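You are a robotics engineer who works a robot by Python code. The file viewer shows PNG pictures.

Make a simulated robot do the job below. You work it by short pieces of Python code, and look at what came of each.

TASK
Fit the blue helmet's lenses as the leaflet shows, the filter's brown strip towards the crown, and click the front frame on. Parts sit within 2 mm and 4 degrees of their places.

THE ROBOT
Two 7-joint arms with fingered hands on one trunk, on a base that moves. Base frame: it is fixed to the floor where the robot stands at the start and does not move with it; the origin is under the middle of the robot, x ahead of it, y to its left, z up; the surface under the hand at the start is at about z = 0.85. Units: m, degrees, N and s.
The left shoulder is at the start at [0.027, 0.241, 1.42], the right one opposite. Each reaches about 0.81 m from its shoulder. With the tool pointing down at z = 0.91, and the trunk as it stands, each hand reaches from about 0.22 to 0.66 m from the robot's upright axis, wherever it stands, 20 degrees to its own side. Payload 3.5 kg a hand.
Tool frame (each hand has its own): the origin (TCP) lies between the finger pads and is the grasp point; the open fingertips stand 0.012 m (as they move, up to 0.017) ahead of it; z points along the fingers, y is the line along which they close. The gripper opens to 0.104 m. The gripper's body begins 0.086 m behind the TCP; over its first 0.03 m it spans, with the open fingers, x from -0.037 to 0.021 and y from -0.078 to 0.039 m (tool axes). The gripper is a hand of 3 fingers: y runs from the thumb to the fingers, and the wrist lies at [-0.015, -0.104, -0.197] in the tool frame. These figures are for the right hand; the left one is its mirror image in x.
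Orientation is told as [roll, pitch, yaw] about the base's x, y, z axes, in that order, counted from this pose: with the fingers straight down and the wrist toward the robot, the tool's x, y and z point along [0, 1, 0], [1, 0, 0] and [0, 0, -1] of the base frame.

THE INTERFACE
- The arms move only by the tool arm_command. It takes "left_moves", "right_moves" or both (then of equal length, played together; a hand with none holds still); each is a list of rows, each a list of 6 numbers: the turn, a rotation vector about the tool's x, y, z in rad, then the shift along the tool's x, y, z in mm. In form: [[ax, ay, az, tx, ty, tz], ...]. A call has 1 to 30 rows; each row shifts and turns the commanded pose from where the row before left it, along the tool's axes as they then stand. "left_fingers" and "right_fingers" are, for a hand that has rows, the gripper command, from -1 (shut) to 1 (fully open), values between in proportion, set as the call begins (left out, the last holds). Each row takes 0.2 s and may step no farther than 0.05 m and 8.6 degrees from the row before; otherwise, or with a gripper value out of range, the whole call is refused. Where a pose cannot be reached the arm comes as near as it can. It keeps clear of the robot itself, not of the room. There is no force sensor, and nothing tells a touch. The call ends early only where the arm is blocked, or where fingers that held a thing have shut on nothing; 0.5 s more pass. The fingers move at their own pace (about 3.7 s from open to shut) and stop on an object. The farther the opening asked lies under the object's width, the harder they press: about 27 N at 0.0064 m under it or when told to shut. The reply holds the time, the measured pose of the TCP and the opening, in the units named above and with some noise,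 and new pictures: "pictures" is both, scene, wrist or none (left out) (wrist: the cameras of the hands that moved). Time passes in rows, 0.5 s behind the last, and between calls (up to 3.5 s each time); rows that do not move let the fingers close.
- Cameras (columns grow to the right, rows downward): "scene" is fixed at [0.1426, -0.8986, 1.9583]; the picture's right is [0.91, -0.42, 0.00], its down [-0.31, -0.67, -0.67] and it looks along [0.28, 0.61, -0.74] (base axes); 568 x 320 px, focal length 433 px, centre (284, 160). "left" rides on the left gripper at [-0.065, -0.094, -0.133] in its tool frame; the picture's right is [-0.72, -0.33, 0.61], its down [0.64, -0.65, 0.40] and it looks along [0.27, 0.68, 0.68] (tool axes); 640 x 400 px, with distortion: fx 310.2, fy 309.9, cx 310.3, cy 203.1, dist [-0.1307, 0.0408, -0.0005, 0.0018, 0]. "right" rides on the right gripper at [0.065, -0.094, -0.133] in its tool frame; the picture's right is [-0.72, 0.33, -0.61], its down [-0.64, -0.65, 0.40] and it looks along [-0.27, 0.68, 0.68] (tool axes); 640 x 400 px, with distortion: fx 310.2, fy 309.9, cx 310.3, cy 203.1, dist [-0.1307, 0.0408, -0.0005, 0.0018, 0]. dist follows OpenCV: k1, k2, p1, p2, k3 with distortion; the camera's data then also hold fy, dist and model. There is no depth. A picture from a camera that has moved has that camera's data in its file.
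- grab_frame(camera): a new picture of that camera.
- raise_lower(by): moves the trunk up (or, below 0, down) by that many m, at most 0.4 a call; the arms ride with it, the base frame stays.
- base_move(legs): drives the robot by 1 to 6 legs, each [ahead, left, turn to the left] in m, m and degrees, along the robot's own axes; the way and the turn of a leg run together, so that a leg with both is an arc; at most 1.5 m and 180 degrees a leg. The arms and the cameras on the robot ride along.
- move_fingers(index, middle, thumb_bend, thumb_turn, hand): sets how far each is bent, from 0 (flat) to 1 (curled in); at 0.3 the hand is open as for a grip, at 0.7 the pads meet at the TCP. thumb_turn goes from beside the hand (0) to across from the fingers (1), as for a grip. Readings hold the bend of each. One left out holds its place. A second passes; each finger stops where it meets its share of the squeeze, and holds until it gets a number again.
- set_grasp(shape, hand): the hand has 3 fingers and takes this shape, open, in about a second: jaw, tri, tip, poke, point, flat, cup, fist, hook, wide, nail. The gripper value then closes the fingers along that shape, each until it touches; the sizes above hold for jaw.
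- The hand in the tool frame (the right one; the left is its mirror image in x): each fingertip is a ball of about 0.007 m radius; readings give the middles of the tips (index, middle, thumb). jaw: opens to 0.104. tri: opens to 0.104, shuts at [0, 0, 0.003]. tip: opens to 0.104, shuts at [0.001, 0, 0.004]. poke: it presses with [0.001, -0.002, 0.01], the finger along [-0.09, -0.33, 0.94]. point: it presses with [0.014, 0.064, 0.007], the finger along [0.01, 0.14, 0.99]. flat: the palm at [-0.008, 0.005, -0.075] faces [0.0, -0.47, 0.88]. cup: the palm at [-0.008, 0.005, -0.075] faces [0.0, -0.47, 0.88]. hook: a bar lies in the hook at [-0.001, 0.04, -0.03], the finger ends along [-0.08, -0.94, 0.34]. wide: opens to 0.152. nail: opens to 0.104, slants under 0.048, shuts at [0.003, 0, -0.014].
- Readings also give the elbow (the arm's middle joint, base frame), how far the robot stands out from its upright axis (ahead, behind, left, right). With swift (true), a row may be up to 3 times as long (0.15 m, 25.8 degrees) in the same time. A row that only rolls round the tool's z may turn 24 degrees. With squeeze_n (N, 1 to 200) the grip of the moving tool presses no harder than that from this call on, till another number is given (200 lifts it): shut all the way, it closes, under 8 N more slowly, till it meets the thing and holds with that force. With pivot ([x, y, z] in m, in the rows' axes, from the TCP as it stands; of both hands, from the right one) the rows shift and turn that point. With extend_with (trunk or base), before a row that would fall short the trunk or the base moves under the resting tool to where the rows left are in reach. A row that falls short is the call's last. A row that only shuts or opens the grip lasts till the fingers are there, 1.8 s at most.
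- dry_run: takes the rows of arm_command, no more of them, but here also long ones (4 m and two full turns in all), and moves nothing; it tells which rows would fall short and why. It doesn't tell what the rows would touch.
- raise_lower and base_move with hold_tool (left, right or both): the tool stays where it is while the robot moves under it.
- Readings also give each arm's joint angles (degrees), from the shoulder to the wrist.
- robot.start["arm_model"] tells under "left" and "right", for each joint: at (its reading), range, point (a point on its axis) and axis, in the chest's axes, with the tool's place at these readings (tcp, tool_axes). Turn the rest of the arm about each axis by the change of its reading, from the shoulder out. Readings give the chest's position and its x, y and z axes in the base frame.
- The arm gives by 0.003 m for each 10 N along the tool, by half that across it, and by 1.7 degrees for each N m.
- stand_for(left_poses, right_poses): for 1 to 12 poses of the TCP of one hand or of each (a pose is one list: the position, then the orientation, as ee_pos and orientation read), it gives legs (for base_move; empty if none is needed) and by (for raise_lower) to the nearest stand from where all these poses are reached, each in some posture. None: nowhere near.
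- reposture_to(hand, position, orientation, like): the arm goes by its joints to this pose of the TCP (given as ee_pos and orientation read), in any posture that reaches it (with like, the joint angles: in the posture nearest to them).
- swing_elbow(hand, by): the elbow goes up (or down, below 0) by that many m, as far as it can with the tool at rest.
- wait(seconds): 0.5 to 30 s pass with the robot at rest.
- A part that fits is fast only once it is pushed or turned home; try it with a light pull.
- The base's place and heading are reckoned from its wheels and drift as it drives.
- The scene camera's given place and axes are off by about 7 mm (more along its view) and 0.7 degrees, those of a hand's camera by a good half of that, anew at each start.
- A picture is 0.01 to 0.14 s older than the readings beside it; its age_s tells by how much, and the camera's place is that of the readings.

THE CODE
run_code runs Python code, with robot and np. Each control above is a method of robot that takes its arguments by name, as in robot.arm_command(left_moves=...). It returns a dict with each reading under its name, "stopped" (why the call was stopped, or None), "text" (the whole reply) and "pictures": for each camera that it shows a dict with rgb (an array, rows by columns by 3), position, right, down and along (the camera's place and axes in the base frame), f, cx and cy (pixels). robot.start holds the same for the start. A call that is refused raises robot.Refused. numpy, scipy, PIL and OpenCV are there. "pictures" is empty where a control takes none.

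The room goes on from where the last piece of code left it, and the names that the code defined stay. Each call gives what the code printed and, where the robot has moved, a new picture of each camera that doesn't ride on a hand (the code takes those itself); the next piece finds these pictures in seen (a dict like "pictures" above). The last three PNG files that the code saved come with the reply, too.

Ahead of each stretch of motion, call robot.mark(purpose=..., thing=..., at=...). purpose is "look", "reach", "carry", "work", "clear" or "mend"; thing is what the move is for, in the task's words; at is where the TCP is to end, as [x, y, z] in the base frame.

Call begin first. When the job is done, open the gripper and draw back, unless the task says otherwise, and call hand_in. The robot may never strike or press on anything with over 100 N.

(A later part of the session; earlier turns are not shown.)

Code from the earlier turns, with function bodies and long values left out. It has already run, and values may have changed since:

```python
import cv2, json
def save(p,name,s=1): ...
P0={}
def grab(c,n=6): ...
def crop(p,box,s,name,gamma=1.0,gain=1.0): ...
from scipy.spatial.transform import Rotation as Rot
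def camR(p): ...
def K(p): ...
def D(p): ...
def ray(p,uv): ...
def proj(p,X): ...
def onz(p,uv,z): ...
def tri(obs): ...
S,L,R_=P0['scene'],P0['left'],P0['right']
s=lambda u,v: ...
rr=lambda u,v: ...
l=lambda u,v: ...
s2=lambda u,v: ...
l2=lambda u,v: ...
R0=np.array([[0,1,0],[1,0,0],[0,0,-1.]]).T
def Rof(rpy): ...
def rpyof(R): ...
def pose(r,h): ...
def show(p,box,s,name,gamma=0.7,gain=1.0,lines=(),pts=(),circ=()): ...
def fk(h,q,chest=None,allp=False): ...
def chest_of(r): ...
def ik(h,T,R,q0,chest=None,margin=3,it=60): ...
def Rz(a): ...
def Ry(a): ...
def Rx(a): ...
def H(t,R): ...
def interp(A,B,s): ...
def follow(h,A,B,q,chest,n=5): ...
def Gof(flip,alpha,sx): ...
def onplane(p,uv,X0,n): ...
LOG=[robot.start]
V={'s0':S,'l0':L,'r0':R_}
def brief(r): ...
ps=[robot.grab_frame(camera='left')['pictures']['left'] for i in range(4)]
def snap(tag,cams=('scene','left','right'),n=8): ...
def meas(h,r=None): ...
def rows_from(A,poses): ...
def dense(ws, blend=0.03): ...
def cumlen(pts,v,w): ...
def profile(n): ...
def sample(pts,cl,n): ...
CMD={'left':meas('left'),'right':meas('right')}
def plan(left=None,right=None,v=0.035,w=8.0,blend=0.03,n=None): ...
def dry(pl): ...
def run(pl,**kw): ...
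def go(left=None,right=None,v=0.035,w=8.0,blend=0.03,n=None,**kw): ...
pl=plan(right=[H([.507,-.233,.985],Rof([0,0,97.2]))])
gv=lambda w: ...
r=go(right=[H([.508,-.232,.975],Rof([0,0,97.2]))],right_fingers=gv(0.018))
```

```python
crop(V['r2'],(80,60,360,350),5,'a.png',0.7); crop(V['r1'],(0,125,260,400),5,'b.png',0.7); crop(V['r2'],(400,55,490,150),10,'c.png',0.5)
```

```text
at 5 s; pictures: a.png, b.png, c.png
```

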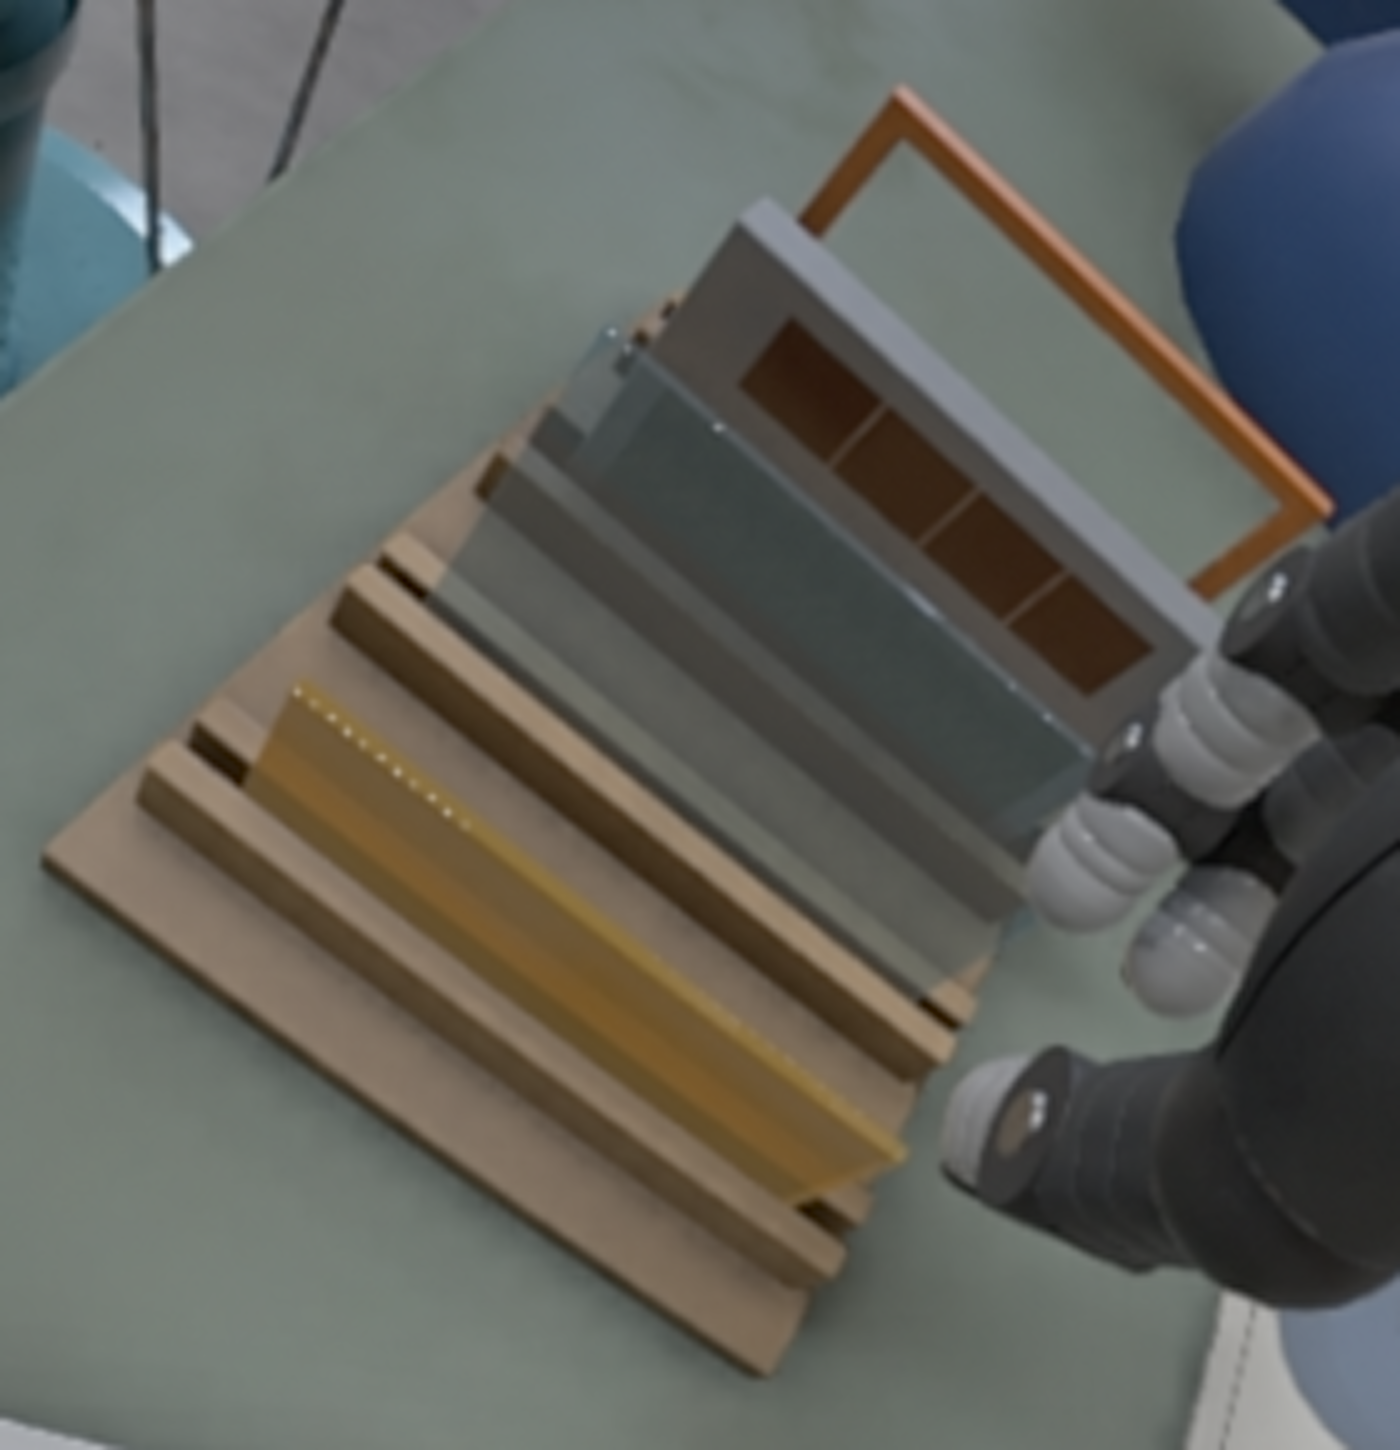

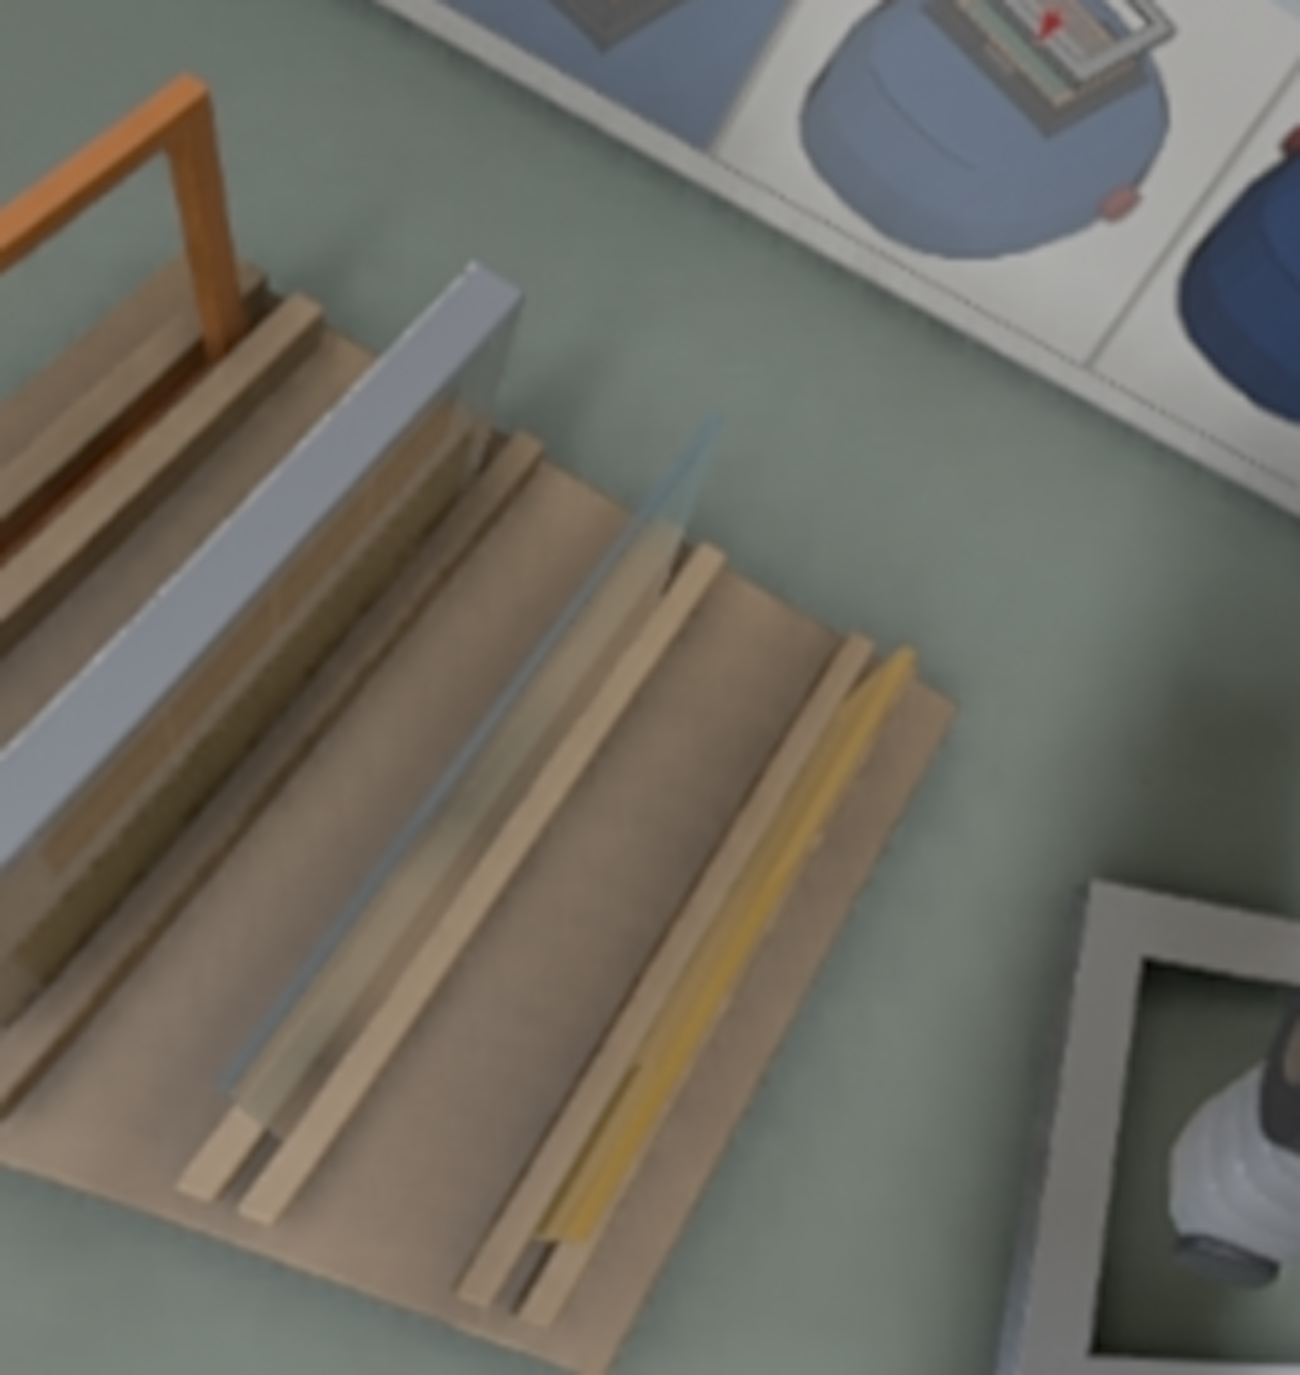

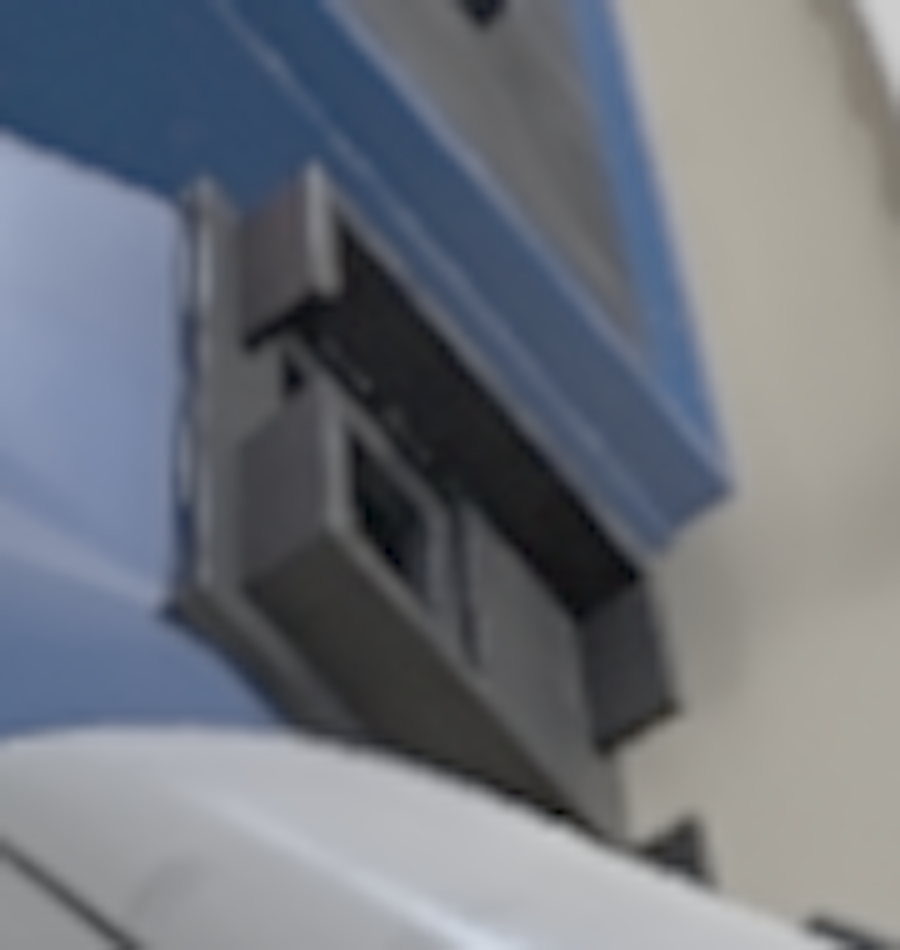

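```python
PAR={};PRI={}
def par(n,v,sg):
    PAR[n]=float(v);PRI[n]=(float(v),sg)
for c,(st,sr) in {'scene':(.007,.012),'left':(.003,.006),'right':(.003,.006)}.items():
    for i in range(6): par(f'm_{c}{i}',0,st if i<3 else sr)
def rodr(v): return cv2.Rodrigues(np.array(v,float))[0]
def tcp_of(k,Q=None):
    Q=Q or PAR; p=V[k]; M=meas(p['cam'],p['rd'])
    if f'v_{k}0' in Q:
        e=[Q[f'v_{k}{i}'] for i in range(6)]; M=H(M[:3,3]+e[:3],rodr(e[3:])@M[:3,:3])
    return M
def cam(k,Q=None):
    Q=Q or PAR; p=dict(V[k]); c=p['cam']; m=[Q[f'm_{c}{i}'] for i in range(6)]
    R=camR(p); t=p['position']+R@m[:3]; R=R@rodr(m[3:])
    if f'v_{k}0' in Q:
        e=[Q[f'v_{k}{i}'] for i in range(6)]; T=np.array(p['rd'][c+'_ee_pos']); E=rodr(e[3:]); t=T+e[:3]+E@(t-T); R=E@R
    p['position']=t;p['right'],p['down'],p['along']=R.T
    return p
def useview(k):
    if V[k]['cam']!='scene' and f'v_{k}0' not in PAR:
        for i in range(6): par(f'v_{k}{i}',0,.0005 if i<3 else .0012)
OBJ={}
def planar(n): 
    def f(Q,k):
        a=Q[n+'a'];c,s_=np.cos(a),np.sin(a)
        return np.array([[c,-s_,0,Q[n+'x']],[s_,c,0,Q[n+'y']],[0,0,1,Q[n+'z']],[0,0,0,1]])
    return f
def addplanar(n,x,y,z,a):
    for t_,v_,sg in zip('xyza',(x,y,z,np.radians(a)),(.02,.02,.02,.2)): par(n+t_,v_,sg)
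    OBJ[n]=planar(n)
OBJ['W']=lambda Q,k:np.eye(4)
addplanar('K',.463,-.168,.855,7.2); addplanar('P',.585,.162,.975,12); addplanar('F',.49,-.37,.865,20)
for n,v in dict(kl=.067,k1=-.087,k2=.087,rl=.065,rh=.012,ya=-.074,yb=-.068,yc=-.064,yd=-.058,ca=-.030,cb=-.024,cc=-.021,cd=-.015,
  Yx=0,Yy=-.066,Yh=.051,Yl=.054,Cx=0,Cy=-.017,Ch=.09,Cl=.055,Dx=0,D1=.016,D2=.024,Dh=.09,Dl=.055,Gx=0,G1=.068,G2=.071,Gh=.09,Gl=.055,Gw=.006,
  oa=.0495,ob=.0595,wt=.003,wh=.015,ba=.056,bb=.066,nw=.016,rx=.008,rd=.003,fa=.053,fb=.066,fi=.038,fj=.05).items(): par(n,v,.01)
PTS=[];EDG={};_cc={}
def ev(ex,Q):
    if ex not in _cc: _cc[ex]=compile(ex,'e','eval')
    return eval(_cc[ex],{},Q)
def W(ob,ex,k=None,Q=None):
    Q=Q or PAR; M=OBJ[ob](Q,k); return np.array(ev(ex,Q),float)@M[:3,:3].T+M[:3,3]
def obs(k,org,sc,ob,d,sg=.4):
    useview(k)
    for ex,(u,v) in d.items(): PTS.append((k,ob,ex,np.array([org[0]+u/sc,org[1]+v/sc]),sg))
obs('r2',(80,60),5,'K',{'-kl,k1,0':(42,853),'kl,k1,0':(772,1374),'-rl,ya,rh':(146,765),'-rl,yb,rh':(175,739),'-rl,ya,0':(136,799),'rl,ya,rh':(835,1278),'rl,yb,rh':(848,1250),'-rl,yc,rh':(197,719),'-rl,ca,rh':(346,585),'-rl,cb,rh':(371,563),'-rl,ca,0':(329,623),'-rl,cc,rh':(383,552),'-rl,cd,rh':(404,531),'rl,ca,rh':(945,1064),'rl,cb,rh':(957,1039),'rl,cc,rh':(965,1027),'rl,cd,rh':(977,1001),
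 'Yx-Yl,Yy,Yh':(297,682),'Yx+Yl,Yy,Yh':(908,1158),'Cx-Cl,Cy,Ch':(608,324),'Dx-Dl,D1,Dh':(740,220),'Dx-Dl,D2,Dh':(766,195),'Gx-Gl,G1,Gh':(892,95),'Gx-Gl,G2,Gh':(902,84),'Gx+Gl,G2,Gh':(1337,505),'Gx+Gl,G1,Gh':(1330,518),'Gx-Gl+Gw,G2,Gh-Gw':(904,137),'Gx+Gl-Gw,G2,Gh-Gw':(1282,509)})
obs('r1',(0,125),5,'K',{'kl,k1,0':(961,707),'-rl,ya,rh':(548,1327),'-rl,yb,rh':(517,1317),'-rl,yc,rh':(490,1308),'-rl,yd,rh':(458,1297),'-rl,ca,rh':(270,1225),'-rl,cb,rh':(238,1214),'-rl,cc,rh':(211,1203),'-rl,cd,rh':(177,1190),'rl,ca,rh':(726,554),'rl,cb,rh':(703,540),'rl,yd,rh':(854,631),'rl,yc,rh':(876,643),
 'Yx-Yl,Yy,Yh':(574,1243),'Yx+Yl,Yy,Yh':(910,648),'Cx-Cl,Cy,Ch':(221,1089),'Cx+Cl,Cy,Ch':(719,412),'Dx+Dl,D1,Dh':(525,292),'Dx+Dl,D2,Dh':(476,260),'Gx+Gl,G2,Gh':(188,73),'Gx+Gl,G1,Gh':(207,88)})
obs('r0',(0,170),5,'K',{'kl,k1,0':(858,555),'-kl,k1,0':(543,1123),'-rl,ya,rh':(499,1082),'-rl,yb,rh':(476,1074),'-rl,yc,rh':(453,1063),'-rl,yd,rh':(429,1054),'-rl,ca,rh':(276,997),'-rl,cb,rh':(251,987),'-rl,cc,rh':(230,979),'-rl,cd,rh':(203,968),'rl,ca,rh':(657,434),
 'Yx-Yl,Yy,Yh':(522,1013),'Yx+Yl,Yy,Yh':(803,521),'Cx-Cl,Cy,Ch':(238,893),'Cx+Cl,Cy,Ch':(633,347),'Dx+Dl,D1,Dh':(474,254),'Dx+Dl,D2,Dh':(436,229),'Dx-Dl,D1,Dh':(8,805),'Gx+Gl,G2,Gh':(204,85),'Gx+Gl,G1,Gh':(219,96)})
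obs('l0',(500,40),6,'K',{'kl,k2,0':(123,754),'-kl,k2,0':(737,1115),'Yx+Yl,Yy,Yh':(711,123),'Cx+Cl,Cy,Ch':(516,176),'Dx+Dl,D1,Dh':(388,305),'Dx+Dl,D2,Dh':(356,336),'Gx+Gl,G1,Gh':(190,493),'Gx+Gl,G2,Gh':(177,507),'Gx-Gl,G1,Gh':(802,772)},.6)
obs('l2',(440,0),5,'K',{'kl,k2,0':(362,667),'-kl,k2,0':(972,980),'Yx+Yl,Yy,Yh':(947,7),'Cx+Cl,Cy,Ch':(745,46),'Dx+Dl,D1,Dh':(609,183),'Dx+Dl,D2,Dh':(578,212),'Gx+Gl,G1,Gh':(414,373),'Gx+Gl,G2,Gh':(402,386)},.6)
obs('s0',(235,150),8,'K',{'kl,k1,0':(633,526),'-kl,k1,0':(326,688),'-kl,k2,0':(103,371),'Yx+Yl,Yy,Yh':(571,427),'Cx+Cl,Cy,Ch':(506,276),'Cx-Cl,Cy,Ch':(251,390),'Dx+Dl,D1,Dh':(456,210),'Gx+Gl,G1,Gh':(385,124)},.6)
obs('s0',(235,150),8,'F',{'fa,fb,0':(652,627),'fi,fj,0':(657,676),'-fi,fj,0':(519,810),'-fa,fb,0':(460,815),'-fa,-fb,0':(732,1038),'fa,-fb,0':(925,828),'fi,-fj,0':(864,830),'-fi,-fj,0':(728,978)},.6)
obs('r0',(0,170),5,'F',{'fa,fb,0':(971,704),'fi,fj,0':(1015,772),'-fi,fj,0':(960,1108),'-fi,-fj,0':(1322,1127)})
obs('r1',(0,125),5,'F',{'fa,fb,0':(1092,881),'fi,fj,0':(1143,957),'-fi,fj,0':(1089,1355)})
obs('r2',(0,0),2,'F',{'fa,fb,0':(370,742),'-fa,fb,0':(35,655),'fi,fj,0':(319,775),'-fi,fj,0':(56,717)},.6)
obs('r2',(400,55),10,'P',{'-oa,ob,wh':(313,160),'-oa,-ob,wh':(332,530),'-oa,-ob,0':(242,590),'-oa,nw,wh':(313,293),'-oa,nw,0':(243,345),'-oa,-nw,wh':(320,388),'-ba,bb,0':(203,175),'-ba,-bb,0':(198,590),'oa,nw,wh':(682,708),'oa,-nw,wh':(698,813)},.6)
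obs('l0',(282,148),10,'P',{'oa,ob,wh':(78,668),'oa,-ob,wh':(557,82),'-oa,ob,wh':(380,1066),'-oa,-ob,wh':(977,375),'ba,-bb,0':(615,76),'-ba,-bb,0':(1105,422),'-ba,bb,0':(455,1165),'-oa,nw,wh':(585,817),'-oa,-nw,wh':(752,637),'-oa,nw,0':(640,857),'-oa,-nw,0':(802,668),'oa-wt,nw,0':(300,515),'oa-wt,-nw,0':(437,343)},.7)
obs('s1',(225,75),10,'P',{'oa,ob,wh':(494,120),'ba,-bb,0':(728,326),'-ba,-bb,0':(470,460),'-oa,-ob,wh':(472,415),'-oa,ob,wh':(275,227)},.7)
def vres(k,Q):
    p=cam(k,Q); o=[]; Ms={}
    pp=[x for x in PTS if x[0]==k]
    def w(ob,ex):
        if ob not in Ms: Ms[ob]=OBJ[ob](Q,k)
        return np.array(ev(ex,Q),float)@Ms[ob][:3,:3].T+Ms[ob][:3,3]
    if pp:
        X=np.array([w(x[1],x[2]) for x in pp]); o.append(((proj(p,X)-[x[3] for x in pp])/np.array([x[4] for x in pp])[:,None]).ravel())
    R=camR(p)
    for (ob,ex),(rays,sg) in EDG.get(k,{}).items():
        A,B=(w(ob,ex)-p['position'])@R
        nn=np.array([A[1]*B[2]-A[2]*B[1],A[2]*B[0]-A[0]*B[2],A[0]*B[1]-A[1]*B[0]]); o.append(rays@nn/np.hypot(nn[0],nn[1])*p['f']/sg)
    return np.concatenate(o) if o else np.zeros(0)
class Track(dict):
    def __getitem__(s,k): s.used.add(k); return dict.__getitem__(s,k)
SIG={}
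def solve(it=6,views=None,free=None,verbose=True):
    ks=views or sorted({x[0] for x in PTS}|{k for k in EDG if EDG[k]}); dep={}
    for k in ks:
        T=Track(PAR);T.used=set(); vres(k,T); dep[k]=[n for n in T.used if n in PAR and (free is None or free(n))]
    names=sorted({n for k in ks for n in dep[k]}); ix={n:i for i,n in enumerate(names)}; sg=np.array([PRI[n][1] for n in names])
    for _ in range(it):
        A=np.eye(len(names)); b=-np.array([(PAR[n]-PRI[n][0]) for n in names])/sg
        for k in ks:
            r0=vres(k,PAR); J=np.zeros((len(r0),len(dep[k])))
            for j,n in enumerate(dep[k]):
                v=PAR[n]; PAR[n]=v+1e-6; J[:,j]=(vres(k,PAR)-r0)/1e-6*PRI[n][1]; PAR[n]=v
            wt_=1/(1+(r0/2.)**2); ii=[ix[n] for n in dep[k]]
            A[np.ix_(ii,ii)]+=J.T@(J*wt_[:,None]); b[ii]-=J.T@(r0*wt_)
        d=np.linalg.solve(A,b)
        for n,x in zip(names,d*sg): PAR[n]+=float(x)
    SIG.update(zip(names,np.sqrt(np.diag(np.linalg.inv(A)))*sg))
    if verbose: print({k:round(float(np.sqrt(np.mean(vres(k,PAR)**2))),2) for k in ks})
def rep(*pre):
    print('  '.join(f'{n}={PAR[n]*1000:.1f}±{SIG.get(n,0)*1000:.1f}' for n in PAR if (not pre and not n.startswith('v_')) or any(n.startswith(q) for q in pre)))
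solve(12); rep()
```

```text
{'l0': 0.72, 'l2': 0.58, 'r0': 0.71, 'r1': 0.54, 'r2': 1.02, 's0': 0.58, 's1': 0.46}
m_scene0=1.2±5.9  m_scene1=3.9±5.6  m_scene2=-6.8±4.7  m_scene3=-6.3±4.1  m_scene4=-4.3±4.4  m_scene5=4.9±4.5  m_left0=1.5±1.9  m_left1=2.2±1.9  m_left2=0.2±1.9  m_left3=0.9±3.7  m_left4=-0.6±3.3  m_left5=-3.9±3.3  m_right0=0.8±1.5  m_right1=0.5±1.1  m_right2=-2.0±1.5  m_right3=-5.8±2.8  m_right4=0.1±2.3  m_right5=2.7±2.9  Kx=460.0±0.6  Ky=-168.1±2.5  Kz=855.1±2.7  Ka=116.4±3.9  Px=585.6±1.7  Py=160.9±1.7  Pz=970.4±2.5  Pa=220.7±5.4  Fx=497.1±0.7  Fy=-372.2±0.7  Fz=859.5±2.8  Fa=389.0±4.5  kl=69.4±0.3  k1=-88.3±2.5  k2=87.6±2.6  rl=65.6±0.3  rh=15.4±0.5  ya=-74.1±2.5  yb=-68.9±2.5  yc=-64.3±2.5  yd=-59.3±2.5  ca=-29.7±2.5  cb=-24.6±2.5  cc=-20.9±2.5  cd=-15.7±2.5  Yx=0.1±0.2  Yy=-66.6±2.5  Yh=50.6±0.7  Yl=54.0±0.3  Cx=0.2±0.2  Cy=-16.8±2.5  Ch=89.7±0.7  Cl=54.8±0.3  Dx=0.0±0.2  D1=17.0±2.5  D2=25.2±2.5  Dh=89.7±0.7  Dl=54.6±0.2  Gx=0.2±0.2  G1=69.0±2.5  G2=72.3±2.5  Gh=89.6±0.7  Gl=55.0±0.2  Gw=6.9±0.2  oa=48.3±0.4  ob=59.0±0.5  wt=-0.1±1.4  wh=14.7±0.5  ba=57.0±0.6  bb=65.6±0.6  nw=16.3±0.4  rx=8.0±0.0  rd=3.0±0.0  fa=53.5±0.3  fb=63.8±0.4  fi=39.5±0.2  fj=49.6±0.4
at 5 s; pictures: none, as the robot has not moved
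```

```python
p=cam('r2');M=tcp_of('r2');t,R=M[:3,3],M[:3,:3]
for n,(u,v) in {'PIP':(1273,595),'DIP':(1128,745),'thumb IP':(1020,1122)}.items():
    for x in (0.0125,0.0135,0.015): print(n,R.T@(onplane(p,(80+u/5,60+v/5),t+R[:,0]*x,R[:,0])-t))
show(p,(240,130,400,330),6,'a.png',circ=[(t+R@np.array(x),0.007,(255,0,0)) for x in LOG[-1]['right_fingertips']])
print(W('K','Yx+0.039,Yy,Yh'),W('K','Cx+0.039,Cy,Ch'))
```

```text
PIP [ 0.0125  0.0441 -0.0213]
PIP [ 0.0135  0.0414 -0.0235]
PIP [ 0.015   0.0373 -0.0267]
DIP [ 0.0125  0.0292 -0.0006]
DIP [ 0.0135  0.0268 -0.0032]
DIP [ 0.015   0.0232 -0.007 ]
thumb IP [ 0.0125 -0.0313 -0.0182]
thumb IP [ 0.0135 -0.0325 -0.0204]
thumb IP [ 0.015  -0.0344 -0.0238]
[ 0.5066 -0.2297  0.9058] [ 0.5009 -0.1802  0.9448]
at 5 s; pictures: a.png
```

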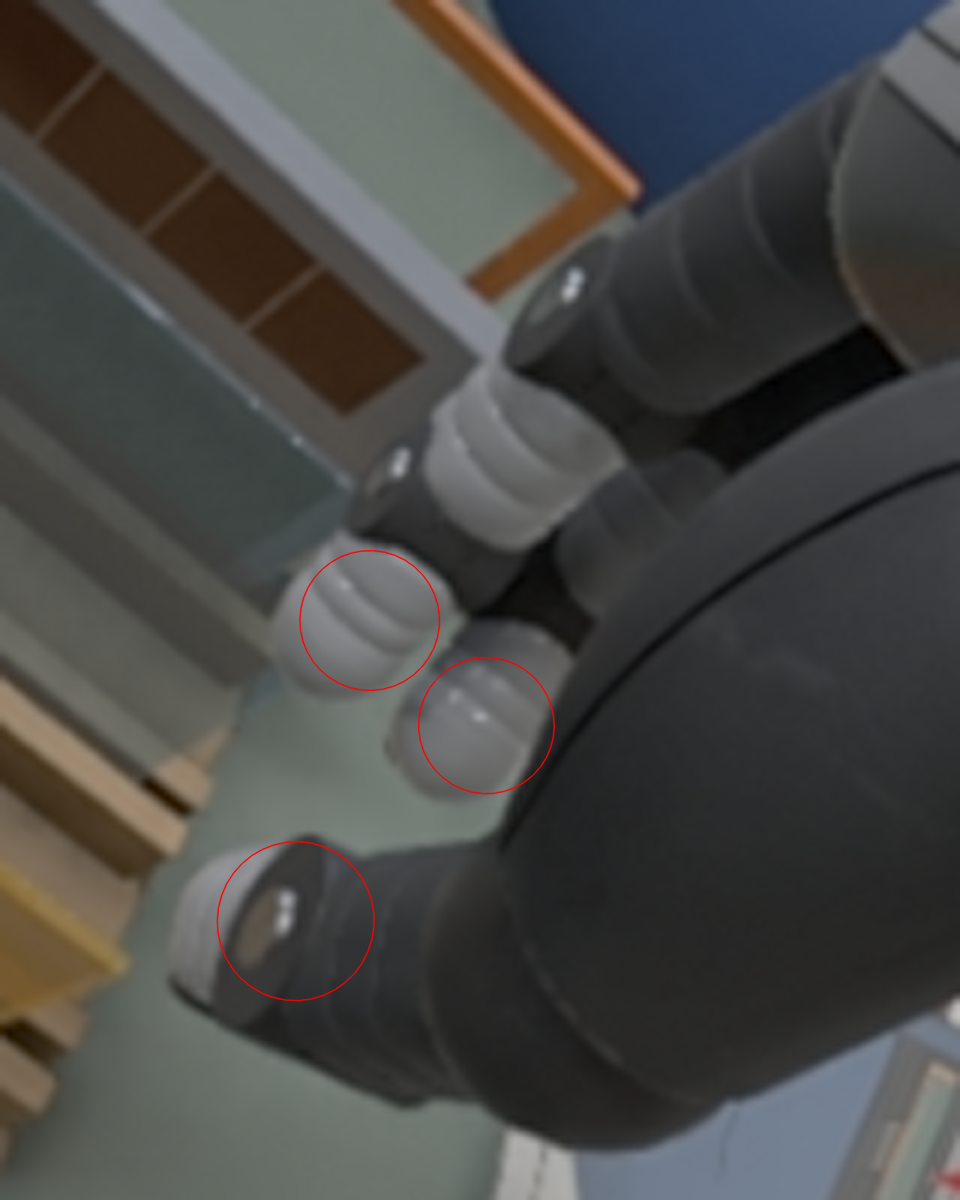

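```python
Rpick=lambda:Rof([0,0,90+np.degrees(PAR['Ka'])])
r=go(right=[H(W('K','Yx+0.039,Yy-0.0065,Yh+0.02'),Rpick()),H(W('K','Yx+0.039,Yy-0.0045,Yh-0.004'),Rpick())],v=0.02,blend=0.01)
snap(3,('right',))
def rect(ob,a,b,c,d,k=None): return W(ob,f'[({a}),({b}),({c}),({d}),({a})]',k)
p=cam('r3');M=tcp_of('r3')
show(p,(100,80,420,380),4,'a.png',lines=[(rect('K','Yx-Yl,Yy,0','Yx-Yl,Yy,Yh','Yx+Yl,Yy,Yh','Yx+Yl,Yy,0'),(255,0,0)),(rect('K','Cx-Cl,Cy,0','Cx-Cl,Cy,Ch','Cx+Cl,Cy,Ch','Cx+Cl,Cy,0'),(255,0,0))])
```

```text
t 6.6 stopped None
left [0.3885, 0.1296, 1.0869] [-0.1, 0.0, 0.0] w 0.1038 bend [0.3, 0.3, 0.3, 0.97] q [16.4, -5.4, -20.4, 136.0, -13.9, -115.0, 11.0]
    tips [[-0.0065, 0.0582, 0.0026], [0.0105, 0.0585, 0.0042], [-0.0002, -0.0588, 0.0019]]
right [0.5077, -0.2363, 0.901] [0.0, -0.2, 96.7] w 0.0173 bend [0.63, 0.63, 0.63, 1.0] q [49.1, 20.1, -28.4, 41.3, 71.0, -86.4, -98.4]
    tips [[0.006, 0.0161, 0.0039], [-0.0113, 0.0161, 0.0049], [0.0004, -0.0169, 0.0029]]
right err mm [ 0.6 -2.1 -0.8] deg [0.2  0.02 0.03]
at 7 s; pictures: scene, a.png
```

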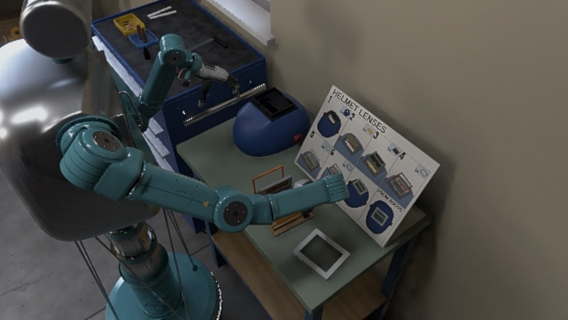

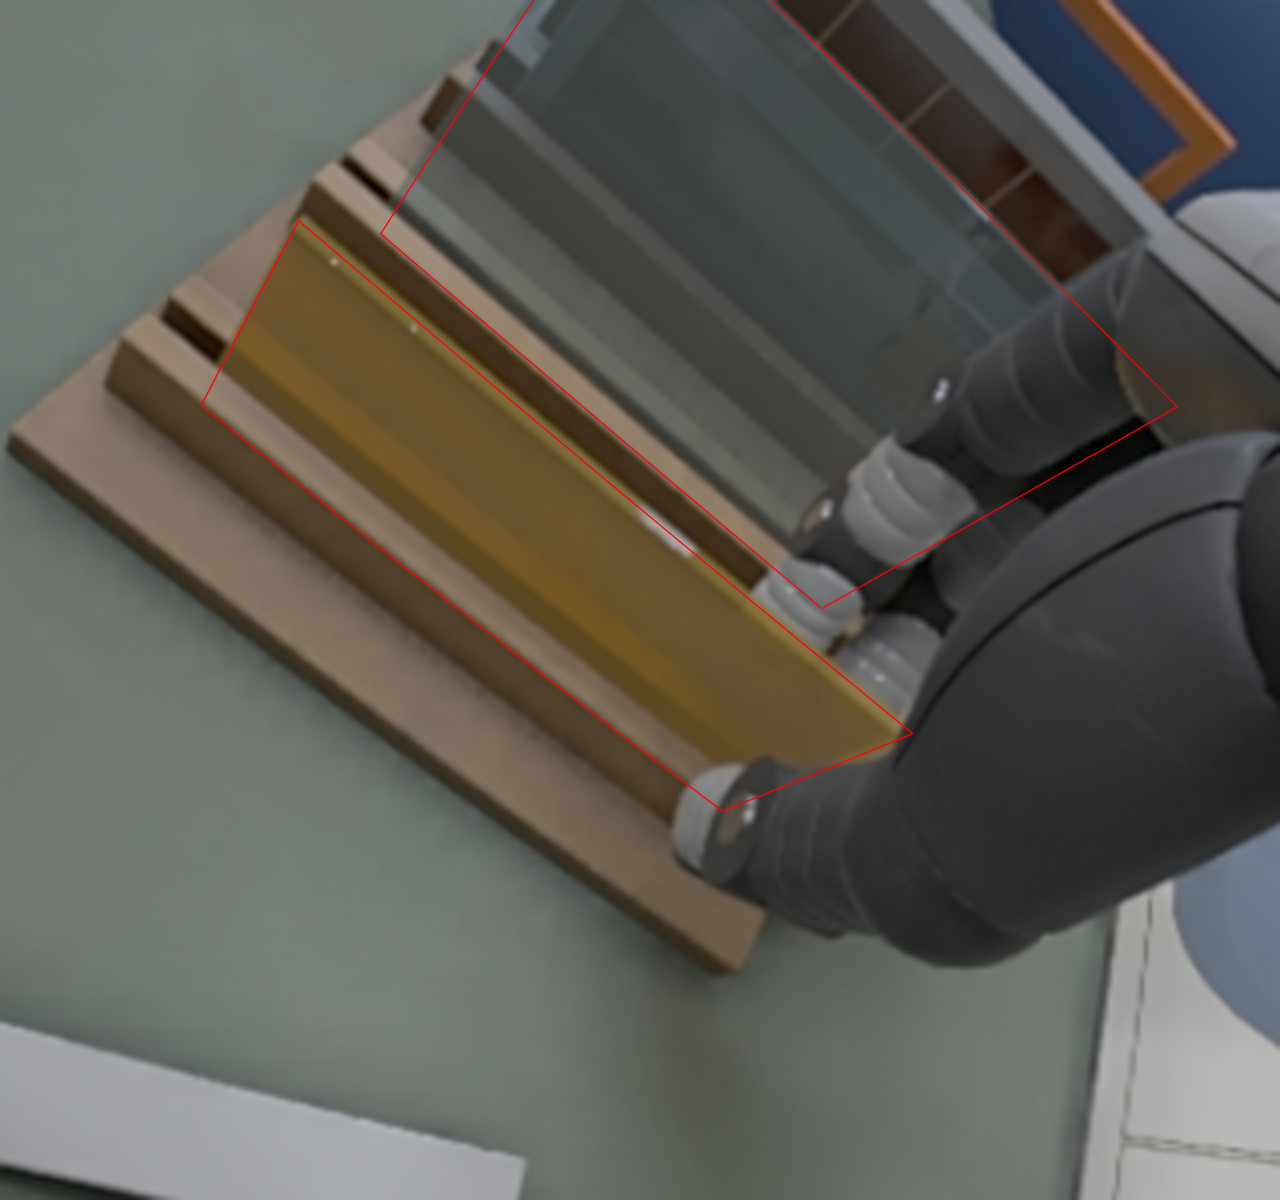

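```python
def sh(M,d): return H(M[:3,3]+np.array(d,float),M[:3,:3])
def tl(M,d,R=np.eye(3)): return M@H(np.array(d,float),R)
A=CMD['right']
r=run({'right':[tl(A,[0,.003,0]),tl(A,[0,.005,0]),tl(A,[0,.005,0])]},right_fingers=-1,squeeze_n=10)
snap(4,('right',))
p=cam('r4')
show(p,(100,80,420,380),4,'a.png',lines=[(rect('K','Yx-Yl,Yy,0','Yx-Yl,Yy,Yh','Yx+Yl,Yy,Yh','Yx+Yl,Yy,0'),(255,0,0)),(rect('K','Cx-Cl,Cy,0','Cx-Cl,Cy,Ch','Cx+Cl,Cy,Ch','Cx+Cl,Cy,0'),(255,0,0)),(rect('K','kl,k1,0','-kl,k1,0','-kl,k2,0','kl,k2,0'),(0,255,0))])
```

```text
t 7.7 stopped None
left [0.3883, 0.1297, 1.0869] [-0.1, 0.0, 0.0] w 0.1038 bend [0.3, 0.3, 0.3, 0.97] q [16.4, -5.4, -20.4, 136.0, -13.9, -115.0, 11.0]
    tips [[-0.0065, 0.0582, 0.0026], [0.0105, 0.0585, 0.0042], [-0.0002, -0.0588, 0.0019]]
right [0.508, -0.2299, 0.9022] [0.0, -0.1, 96.7] w 0.0 bend [0.69, 0.7, 0.7, 1.0] q [48.6, 20.0, -28.5, 42.6, 70.8, -86.3, -97.4]
    tips [[0.0056, 0.006, 0.0043], [-0.0111, 0.0058, 0.0053], [0.0007, -0.0087, 0.0039]]
right err mm [ 1.5 -0.7  0.4] deg [0.1  0.01 0.03]
at 8 s; pictures: scene, a.png
```

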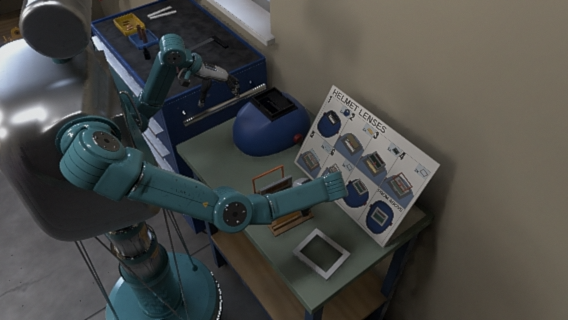

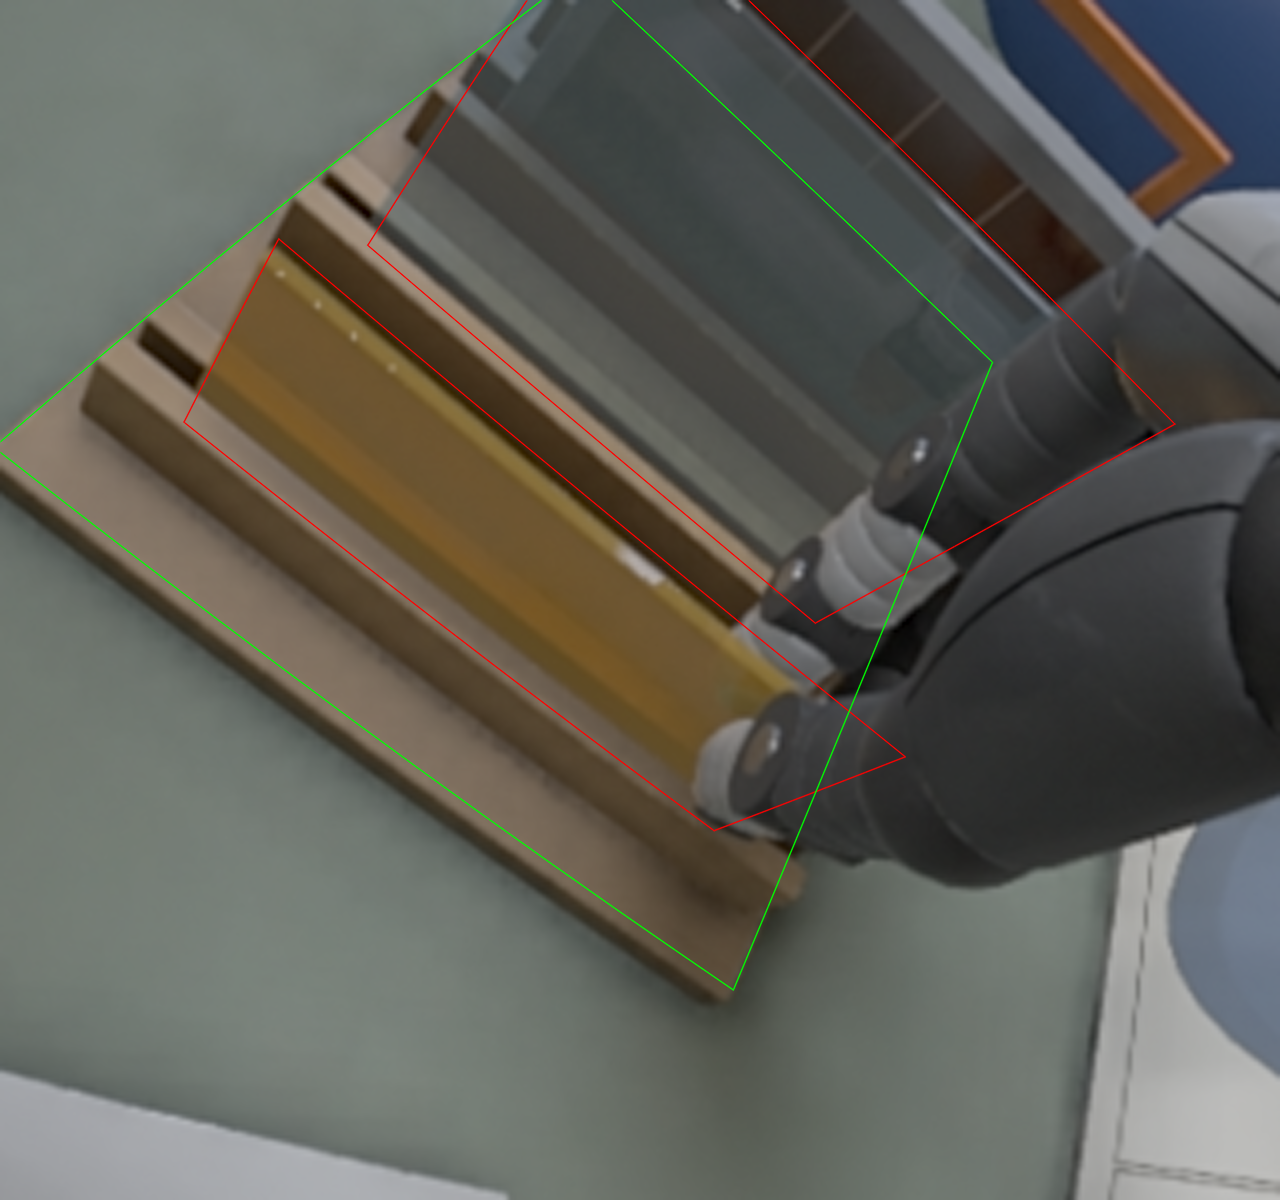

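```python
Rg=np.array([[1,0,0],[0,0,1],[0,-1,0.]]).T
HO=H([.49,.02,1.12],Rz(35)@Ry(-78)@Rz(-45)@R0)
def sim(pl):
    ch=chest_of(LOG[-1])
    for h in pl:
        q=np.array(LOG[-1][h+'_joint angles'])
        for i,M in enumerate(pl[h]):
            q,e=ik(h,M[:3,3],M[:3,:3],q,ch,margin=0); P=fk(h,q,ch,True)[2]
            if i%3==0 or i==len(pl[h])-1: print(h,i,M[:3,3].round(3),q.round(),round(e,4),'elb',P[3].round(2),'wr',P[5].round(2),'cam',(M@[(-.065 if h=='left' else .065),-.094,-.133,1])[:3].round(2))
A=CMD['right']
pl=plan(right=[sh(A,[0,0,.12]),HO@H([-.04,.0215,0],Rg)],left=[tl(HO,[0,0,-.05])],blend=0.03)
dry(pl); sim(pl)
```

```text
16 rows: every row is in reach
left fingertips at the last pose, as now bent (base frame): [[0.485, -0.039, 1.165], [0.481, -0.028, 1.177], [0.42, 0.022, 1.088]]
right fingertips at the last pose, as now bent (base frame): [[0.514, -0.009, 1.106], [0.519, -0.019, 1.093], [0.504, -0.021, 1.105]]
left 0 [0.39  0.128 1.089] [  16.   -5.  -21.  136.  -15. -114.   11.] 0.0001 elb [0.13 0.2  1.06] wr [0.28 0.14 1.28] cam [0.29 0.06 1.22]
left 3 [0.401 0.103 1.096] [  16.   -2.  -36.  135.  -28. -106.   14.] 0.0 elb [0.13 0.21 1.05] wr [0.26 0.09 1.27] cam [0.28 0.02 1.2 ]
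left 6 [0.415 0.071 1.106] [ 17.   0. -51. 128. -45. -98.  19.] 0.0 elb [0.13 0.22 1.05] wr [0.24 0.03 1.23] cam [ 0.27 -0.02  1.16]
left 9 [0.429 0.04  1.116] [ 21.   1. -63. 118. -60. -91.  24.] 0.0 elb [0.14 0.22 1.06] wr [ 0.22 -0.01  1.19] cam [ 0.28 -0.05  1.11]
left 12 [0.443 0.008 1.126] [ 25.   1. -71. 105. -73. -87.  29.] 0.0 elb [0.16 0.22 1.06] wr [ 0.23 -0.05  1.14] cam [ 0.3  -0.07  1.07]
left 15 [ 0.45  -0.008  1.13 ] [ 28.   0. -75.  98. -79. -85.  32.] 0.0 elb [0.17 0.21 1.07] wr [ 0.23 -0.06  1.11] cam [ 0.31 -0.08  1.05]
right 0 [ 0.507 -0.229  0.908] [ 48.  20. -28.  45.  71. -87. -96.] 0.0 elb [ 0.26 -0.33  1.16] wr [ 0.53 -0.33  1.1 ] cam [ 0.45 -0.33  1.04]
right 3 [ 0.507 -0.229  0.989] [ 49.  25. -26.  61.  73. -96. -83.] 0.0 elb [ 0.26 -0.36  1.17] wr [ 0.53 -0.33  1.19] cam [ 0.45 -0.33  1.12]
right 6 [ 0.508 -0.177  1.043] [ 53.  20. -25.  63.  73. -98. -57.] 0.0 elb [ 0.27 -0.33  1.18] wr [ 0.55 -0.29  1.23] cam [ 0.46 -0.27  1.18]
right 9 [ 0.51  -0.113  1.069] [ 54.  14. -23.  63.  71. -95. -29.] 0.0 elb [ 0.28 -0.3   1.18] wr [ 0.55 -0.25  1.24] cam [ 0.47 -0.2   1.22]
right 12 [ 0.512 -0.049  1.094] [ 53.   9. -22.  66.  67. -92.  -1.] 0.0 elb [ 0.28 -0.28  1.17] wr [ 0.54 -0.21  1.25] cam [ 0.48 -0.13  1.25]
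right 15 [ 0.513 -0.017  1.107] [ 52.   6. -22.  68.  64. -90.  14.] 0.0 elb [ 0.28 -0.26  1.17] wr [ 0.54 -0.18  1.25] cam [ 0.49 -0.09  1.26]
at 8 s; pictures: scene
```

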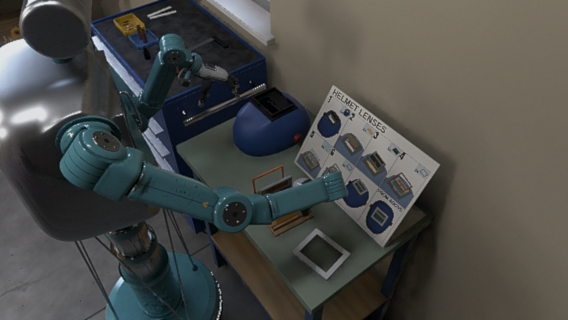

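```python
def handpts(h,w):
    a=w/2+.007; sgn=1 if h=='right' else -1; o=[]
    def cap(A,B,r0,r1):
        for s_ in np.linspace(0,1,6): o.append(np.r_[np.array(A)*(1-s_)+np.array(B)*s_,r0*(1-s_)+r1*s_])
    pip=(0.033+w*0.29,-.022-w*.03)
    for x in (.006,-.011):
        cap([x,a,.006],[x,*pip],.0075,.0085); cap([x,*pip],[x,.028,-.065],.0085,.011)
    cap([0,-a,.005],[0,-.024-w*.33,-.02],.008,.0105); cap([0,-.024-w*.33,-.02],[0,-.036-w*.12,-.05],.0105,.013); cap([0,-.036-w*.12,-.05],[0,-.03,-.09],.015,.021)
    for x in (.008,-.018): cap([x,.022,-.075],[x,-.045,-.125],.016,.018)
    cap([-.015,-.06,-.14],[-.015,-.104,-.197],.04,.05); cap([.065,-.094,-.133],[.03,-.085,-.16],.02,.02)
    o=np.array(o); o[:,0]*=sgn; return o
def xf(M,P): return np.c_[P[:,:3]@M[:3,:3].T+M[:3,3],P[:,3]]
def gap(A,B): return float((np.linalg.norm(A[:,None,:3]-B[None,:,:3],axis=2)-A[:,None,3]-B[None,:,3]).min())
def platepts(l,hh): return np.array([[x,y,0,.002] for x in np.linspace(-l,l,12) for y in np.linspace(-hh,hh,8)])
GY=H([-.04,.0215,0],Rg)
def liftplan(A,G,lefts,up):
    pre=[sh(A,[0,0,z]) for z in (.003,.009,.018)]
    keep=CMD['right']; CMD['right']=pre[-1]
    pl=plan(right=[sh(A,[0,0,up]),HO@G],blend=0.035); CMD['right']=keep
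    pl['right']=pre+pl['right'][1:] if np.linalg.norm(pl['right'][1][:3,3]-pre[-1][:3,3])<.026 else pre+pl['right']
    pl.update(plan(left=lefts,n=len(pl['right']),blend=0.05)); return pl
pl=liftplan(CMD['right'],GY,[tl(HO,[0,0,-.05])],.13)
print([(round(gap(xf(a,handpts('left',.07)),xf(b,handpts('right',0))),3),round(gap(xf(a,handpts('left',.07)),xf(b@np.linalg.inv(GY),platepts(.054,.0255))),3)) for a,b in zip(pl['left'],pl['right'])])
assert min(gap(xf(a,handpts('left',.07)),xf(b,handpts('right',0))) for a,b in zip(pl['left'],pl['right']))>.008
assert min(gap(xf(a,handpts('left',.07)),xf(b@np.linalg.inv(GY),platepts(.054,.0255))) for a,b in zip(pl['left'],pl['right']))>.012
robot.mark(purpose='carry',thing='yellow inner lens',at=[float(x) for x in (HO@GY)[:3,3]])
r=run(pl,left_fingers=gv(.068))
snap(5)
show(V['l5'],(0,0,640,400),2,'a.png',0.75); show(V['r5'],(0,0,640,400),2,'b.png',0.75)
```

```text
[(0.329, 0.388), (0.323, 0.383), (0.314, 0.373), (0.299, 0.357), (0.284, 0.336), (0.265, 0.301), (0.236, 0.256), (0.207, 0.215), (0.18, 0.18), (0.155, 0.143), (0.132, 0.101), (0.11, 0.065), (0.09, 0.031), (0.071, 0.002), (0.054, -0.001), (0.034, 0.021), (0.023, 0.033), (0.02, 0.038)]
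Traceback (most recent call last):
  File "code21", line 26, in <module>
    assert min(gap(xf(a,handpts('left',.07)),xf(b@np.linalg.inv(GY),platepts(.054,.0255))) for a,b in zip(pl['left'],pl['right']))>.012
           ^^^^^^^^^^^^^^^^^^^^^^^^^^^^^^^^^^^^^^^^^^^^^^^^^^^^^^^^^^^^^^^^^^^^^^^^^^^^^^^^^^^^^^^^^^^^^^^^^^^^^^^^^^^^^^^^^^^^^^^^^^^^
AssertionError
at 8 s; pictures: none, as the robot has not moved
```

```python
def check(pl,G,wl,hh):
    g=np.array([(gap(xf(a,handpts('left',wl)),xf(b,handpts('right',0))),gap(xf(a,handpts('left',wl)),xf(b@np.linalg.inv(G),platepts(.055,hh)))) for a,b in zip(pl['left'],pl['right'])])
    print(g.T.round(3)); return g.min(0)
def liftplan(A,G,lefts,up):
    pre=[sh(A,[0,0,z]) for z in (.003,.009,.018)]
    keep=CMD['right']; CMD['right']=pre[-1]
    B=HO@G; mid=interp(sh(A,[0,0,up]),B,.85); mid[:3,3]=interp(sh(A,[0,0,up]),B,.7)[:3,3]+[.03,0,.01]
    pl=plan(right=[sh(A,[0,0,up]),mid,B],blend=0.035); CMD['right']=keep
    pl['right']=pre+pl['right'][1:] if np.linalg.norm(pl['right'][1][:3,3]-pre[-1][:3,3])<.026 else pre+pl['right']
    pl.update(plan(left=lefts,n=len(pl['right']),blend=0.05)); return pl
pl=liftplan(CMD['right'],GY,[interp(CMD['left'],tl(HO,[0,0,-.09]),.8),tl(HO,[0,0,-.045])],.13)
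g=check(pl,GY,.07,.0255); dry(pl)
assert g[0]>.008 and g[1]>.015
robot.mark(purpose='carry',thing='yellow inner lens',at=[float(x) for x in (HO@GY)[:3,3]])
r=run(pl,left_fingers=gv(.068))
snap(5)
show(V['l5'],(0,0,640,400),2,'a.png',0.75); show(V['r5'],(0,0,640,400),2,'b.png',0.75)
```

```text
[[0.329 0.323 0.313 0.299 0.283 0.265 0.241 0.217 0.196 0.178 0.163 0.148 0.135 0.121 0.102 0.075 0.043 0.024 0.018]
 [0.388 0.382 0.373 0.356 0.338 0.308 0.269 0.234 0.203 0.166 0.132 0.098 0.067 0.041 0.019 0.02  0.027 0.031 0.033]]
19 rows: left hand would fall short: row 9, 10, 11, 12, 13, 14 (row 9: the arm would meet the robot's body; short by 0.003 m and 2.0 degrees; another posture of the arm reaches the last pose; with extend_with the robot looks for a place from which the rows are in reach)
left fingertips at the last pose, as now bent (base frame): [[0.488, -0.036, 1.163], [0.485, -0.025, 1.176], [0.424, 0.025, 1.087]]
right fingertips at the last pose, as now bent (base frame): [[0.515, -0.009, 1.106], [0.519, -0.019, 1.093], [0.504, -0.021, 1.105]]
t 10.0 stopped None
left [0.4016, 0.0571, 1.1103] [25.0, -25.4, -9.6] w 0.0717 bend [0.43, 0.44, 0.42, 0.99] q [19.8, 0.9, -57.7, 127.9, -47.5, -101.8, 21.7]
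    tips [[-0.0067, 0.0415, 0.0057], [0.0107, 0.0417, 0.004], [0.0002, -0.042, 0.0035]]
right [0.5162, -0.1887, 1.0483] [11.6, -1.8, 81.4] w 0.0 bend [0.7, 0.7, 0.7, 1.0] q [55.3, 20.3, -24.3, 59.2, 73.3, -99.3, -59.6]
    tips [[0.0064, 0.0053, 0.0032], [-0.0102, 0.0067, 0.0044], [0.0012, -0.0072, 0.0029]]
right err mm [   3.5 -171.5  -58.9] deg [ -6.37 -36.49  47.8 ]
left err mm [-52.3  62.3 -19.1] deg [-27.78  32.89   4.54]
at 10 s; pictures: scene, a.png, b.png
```

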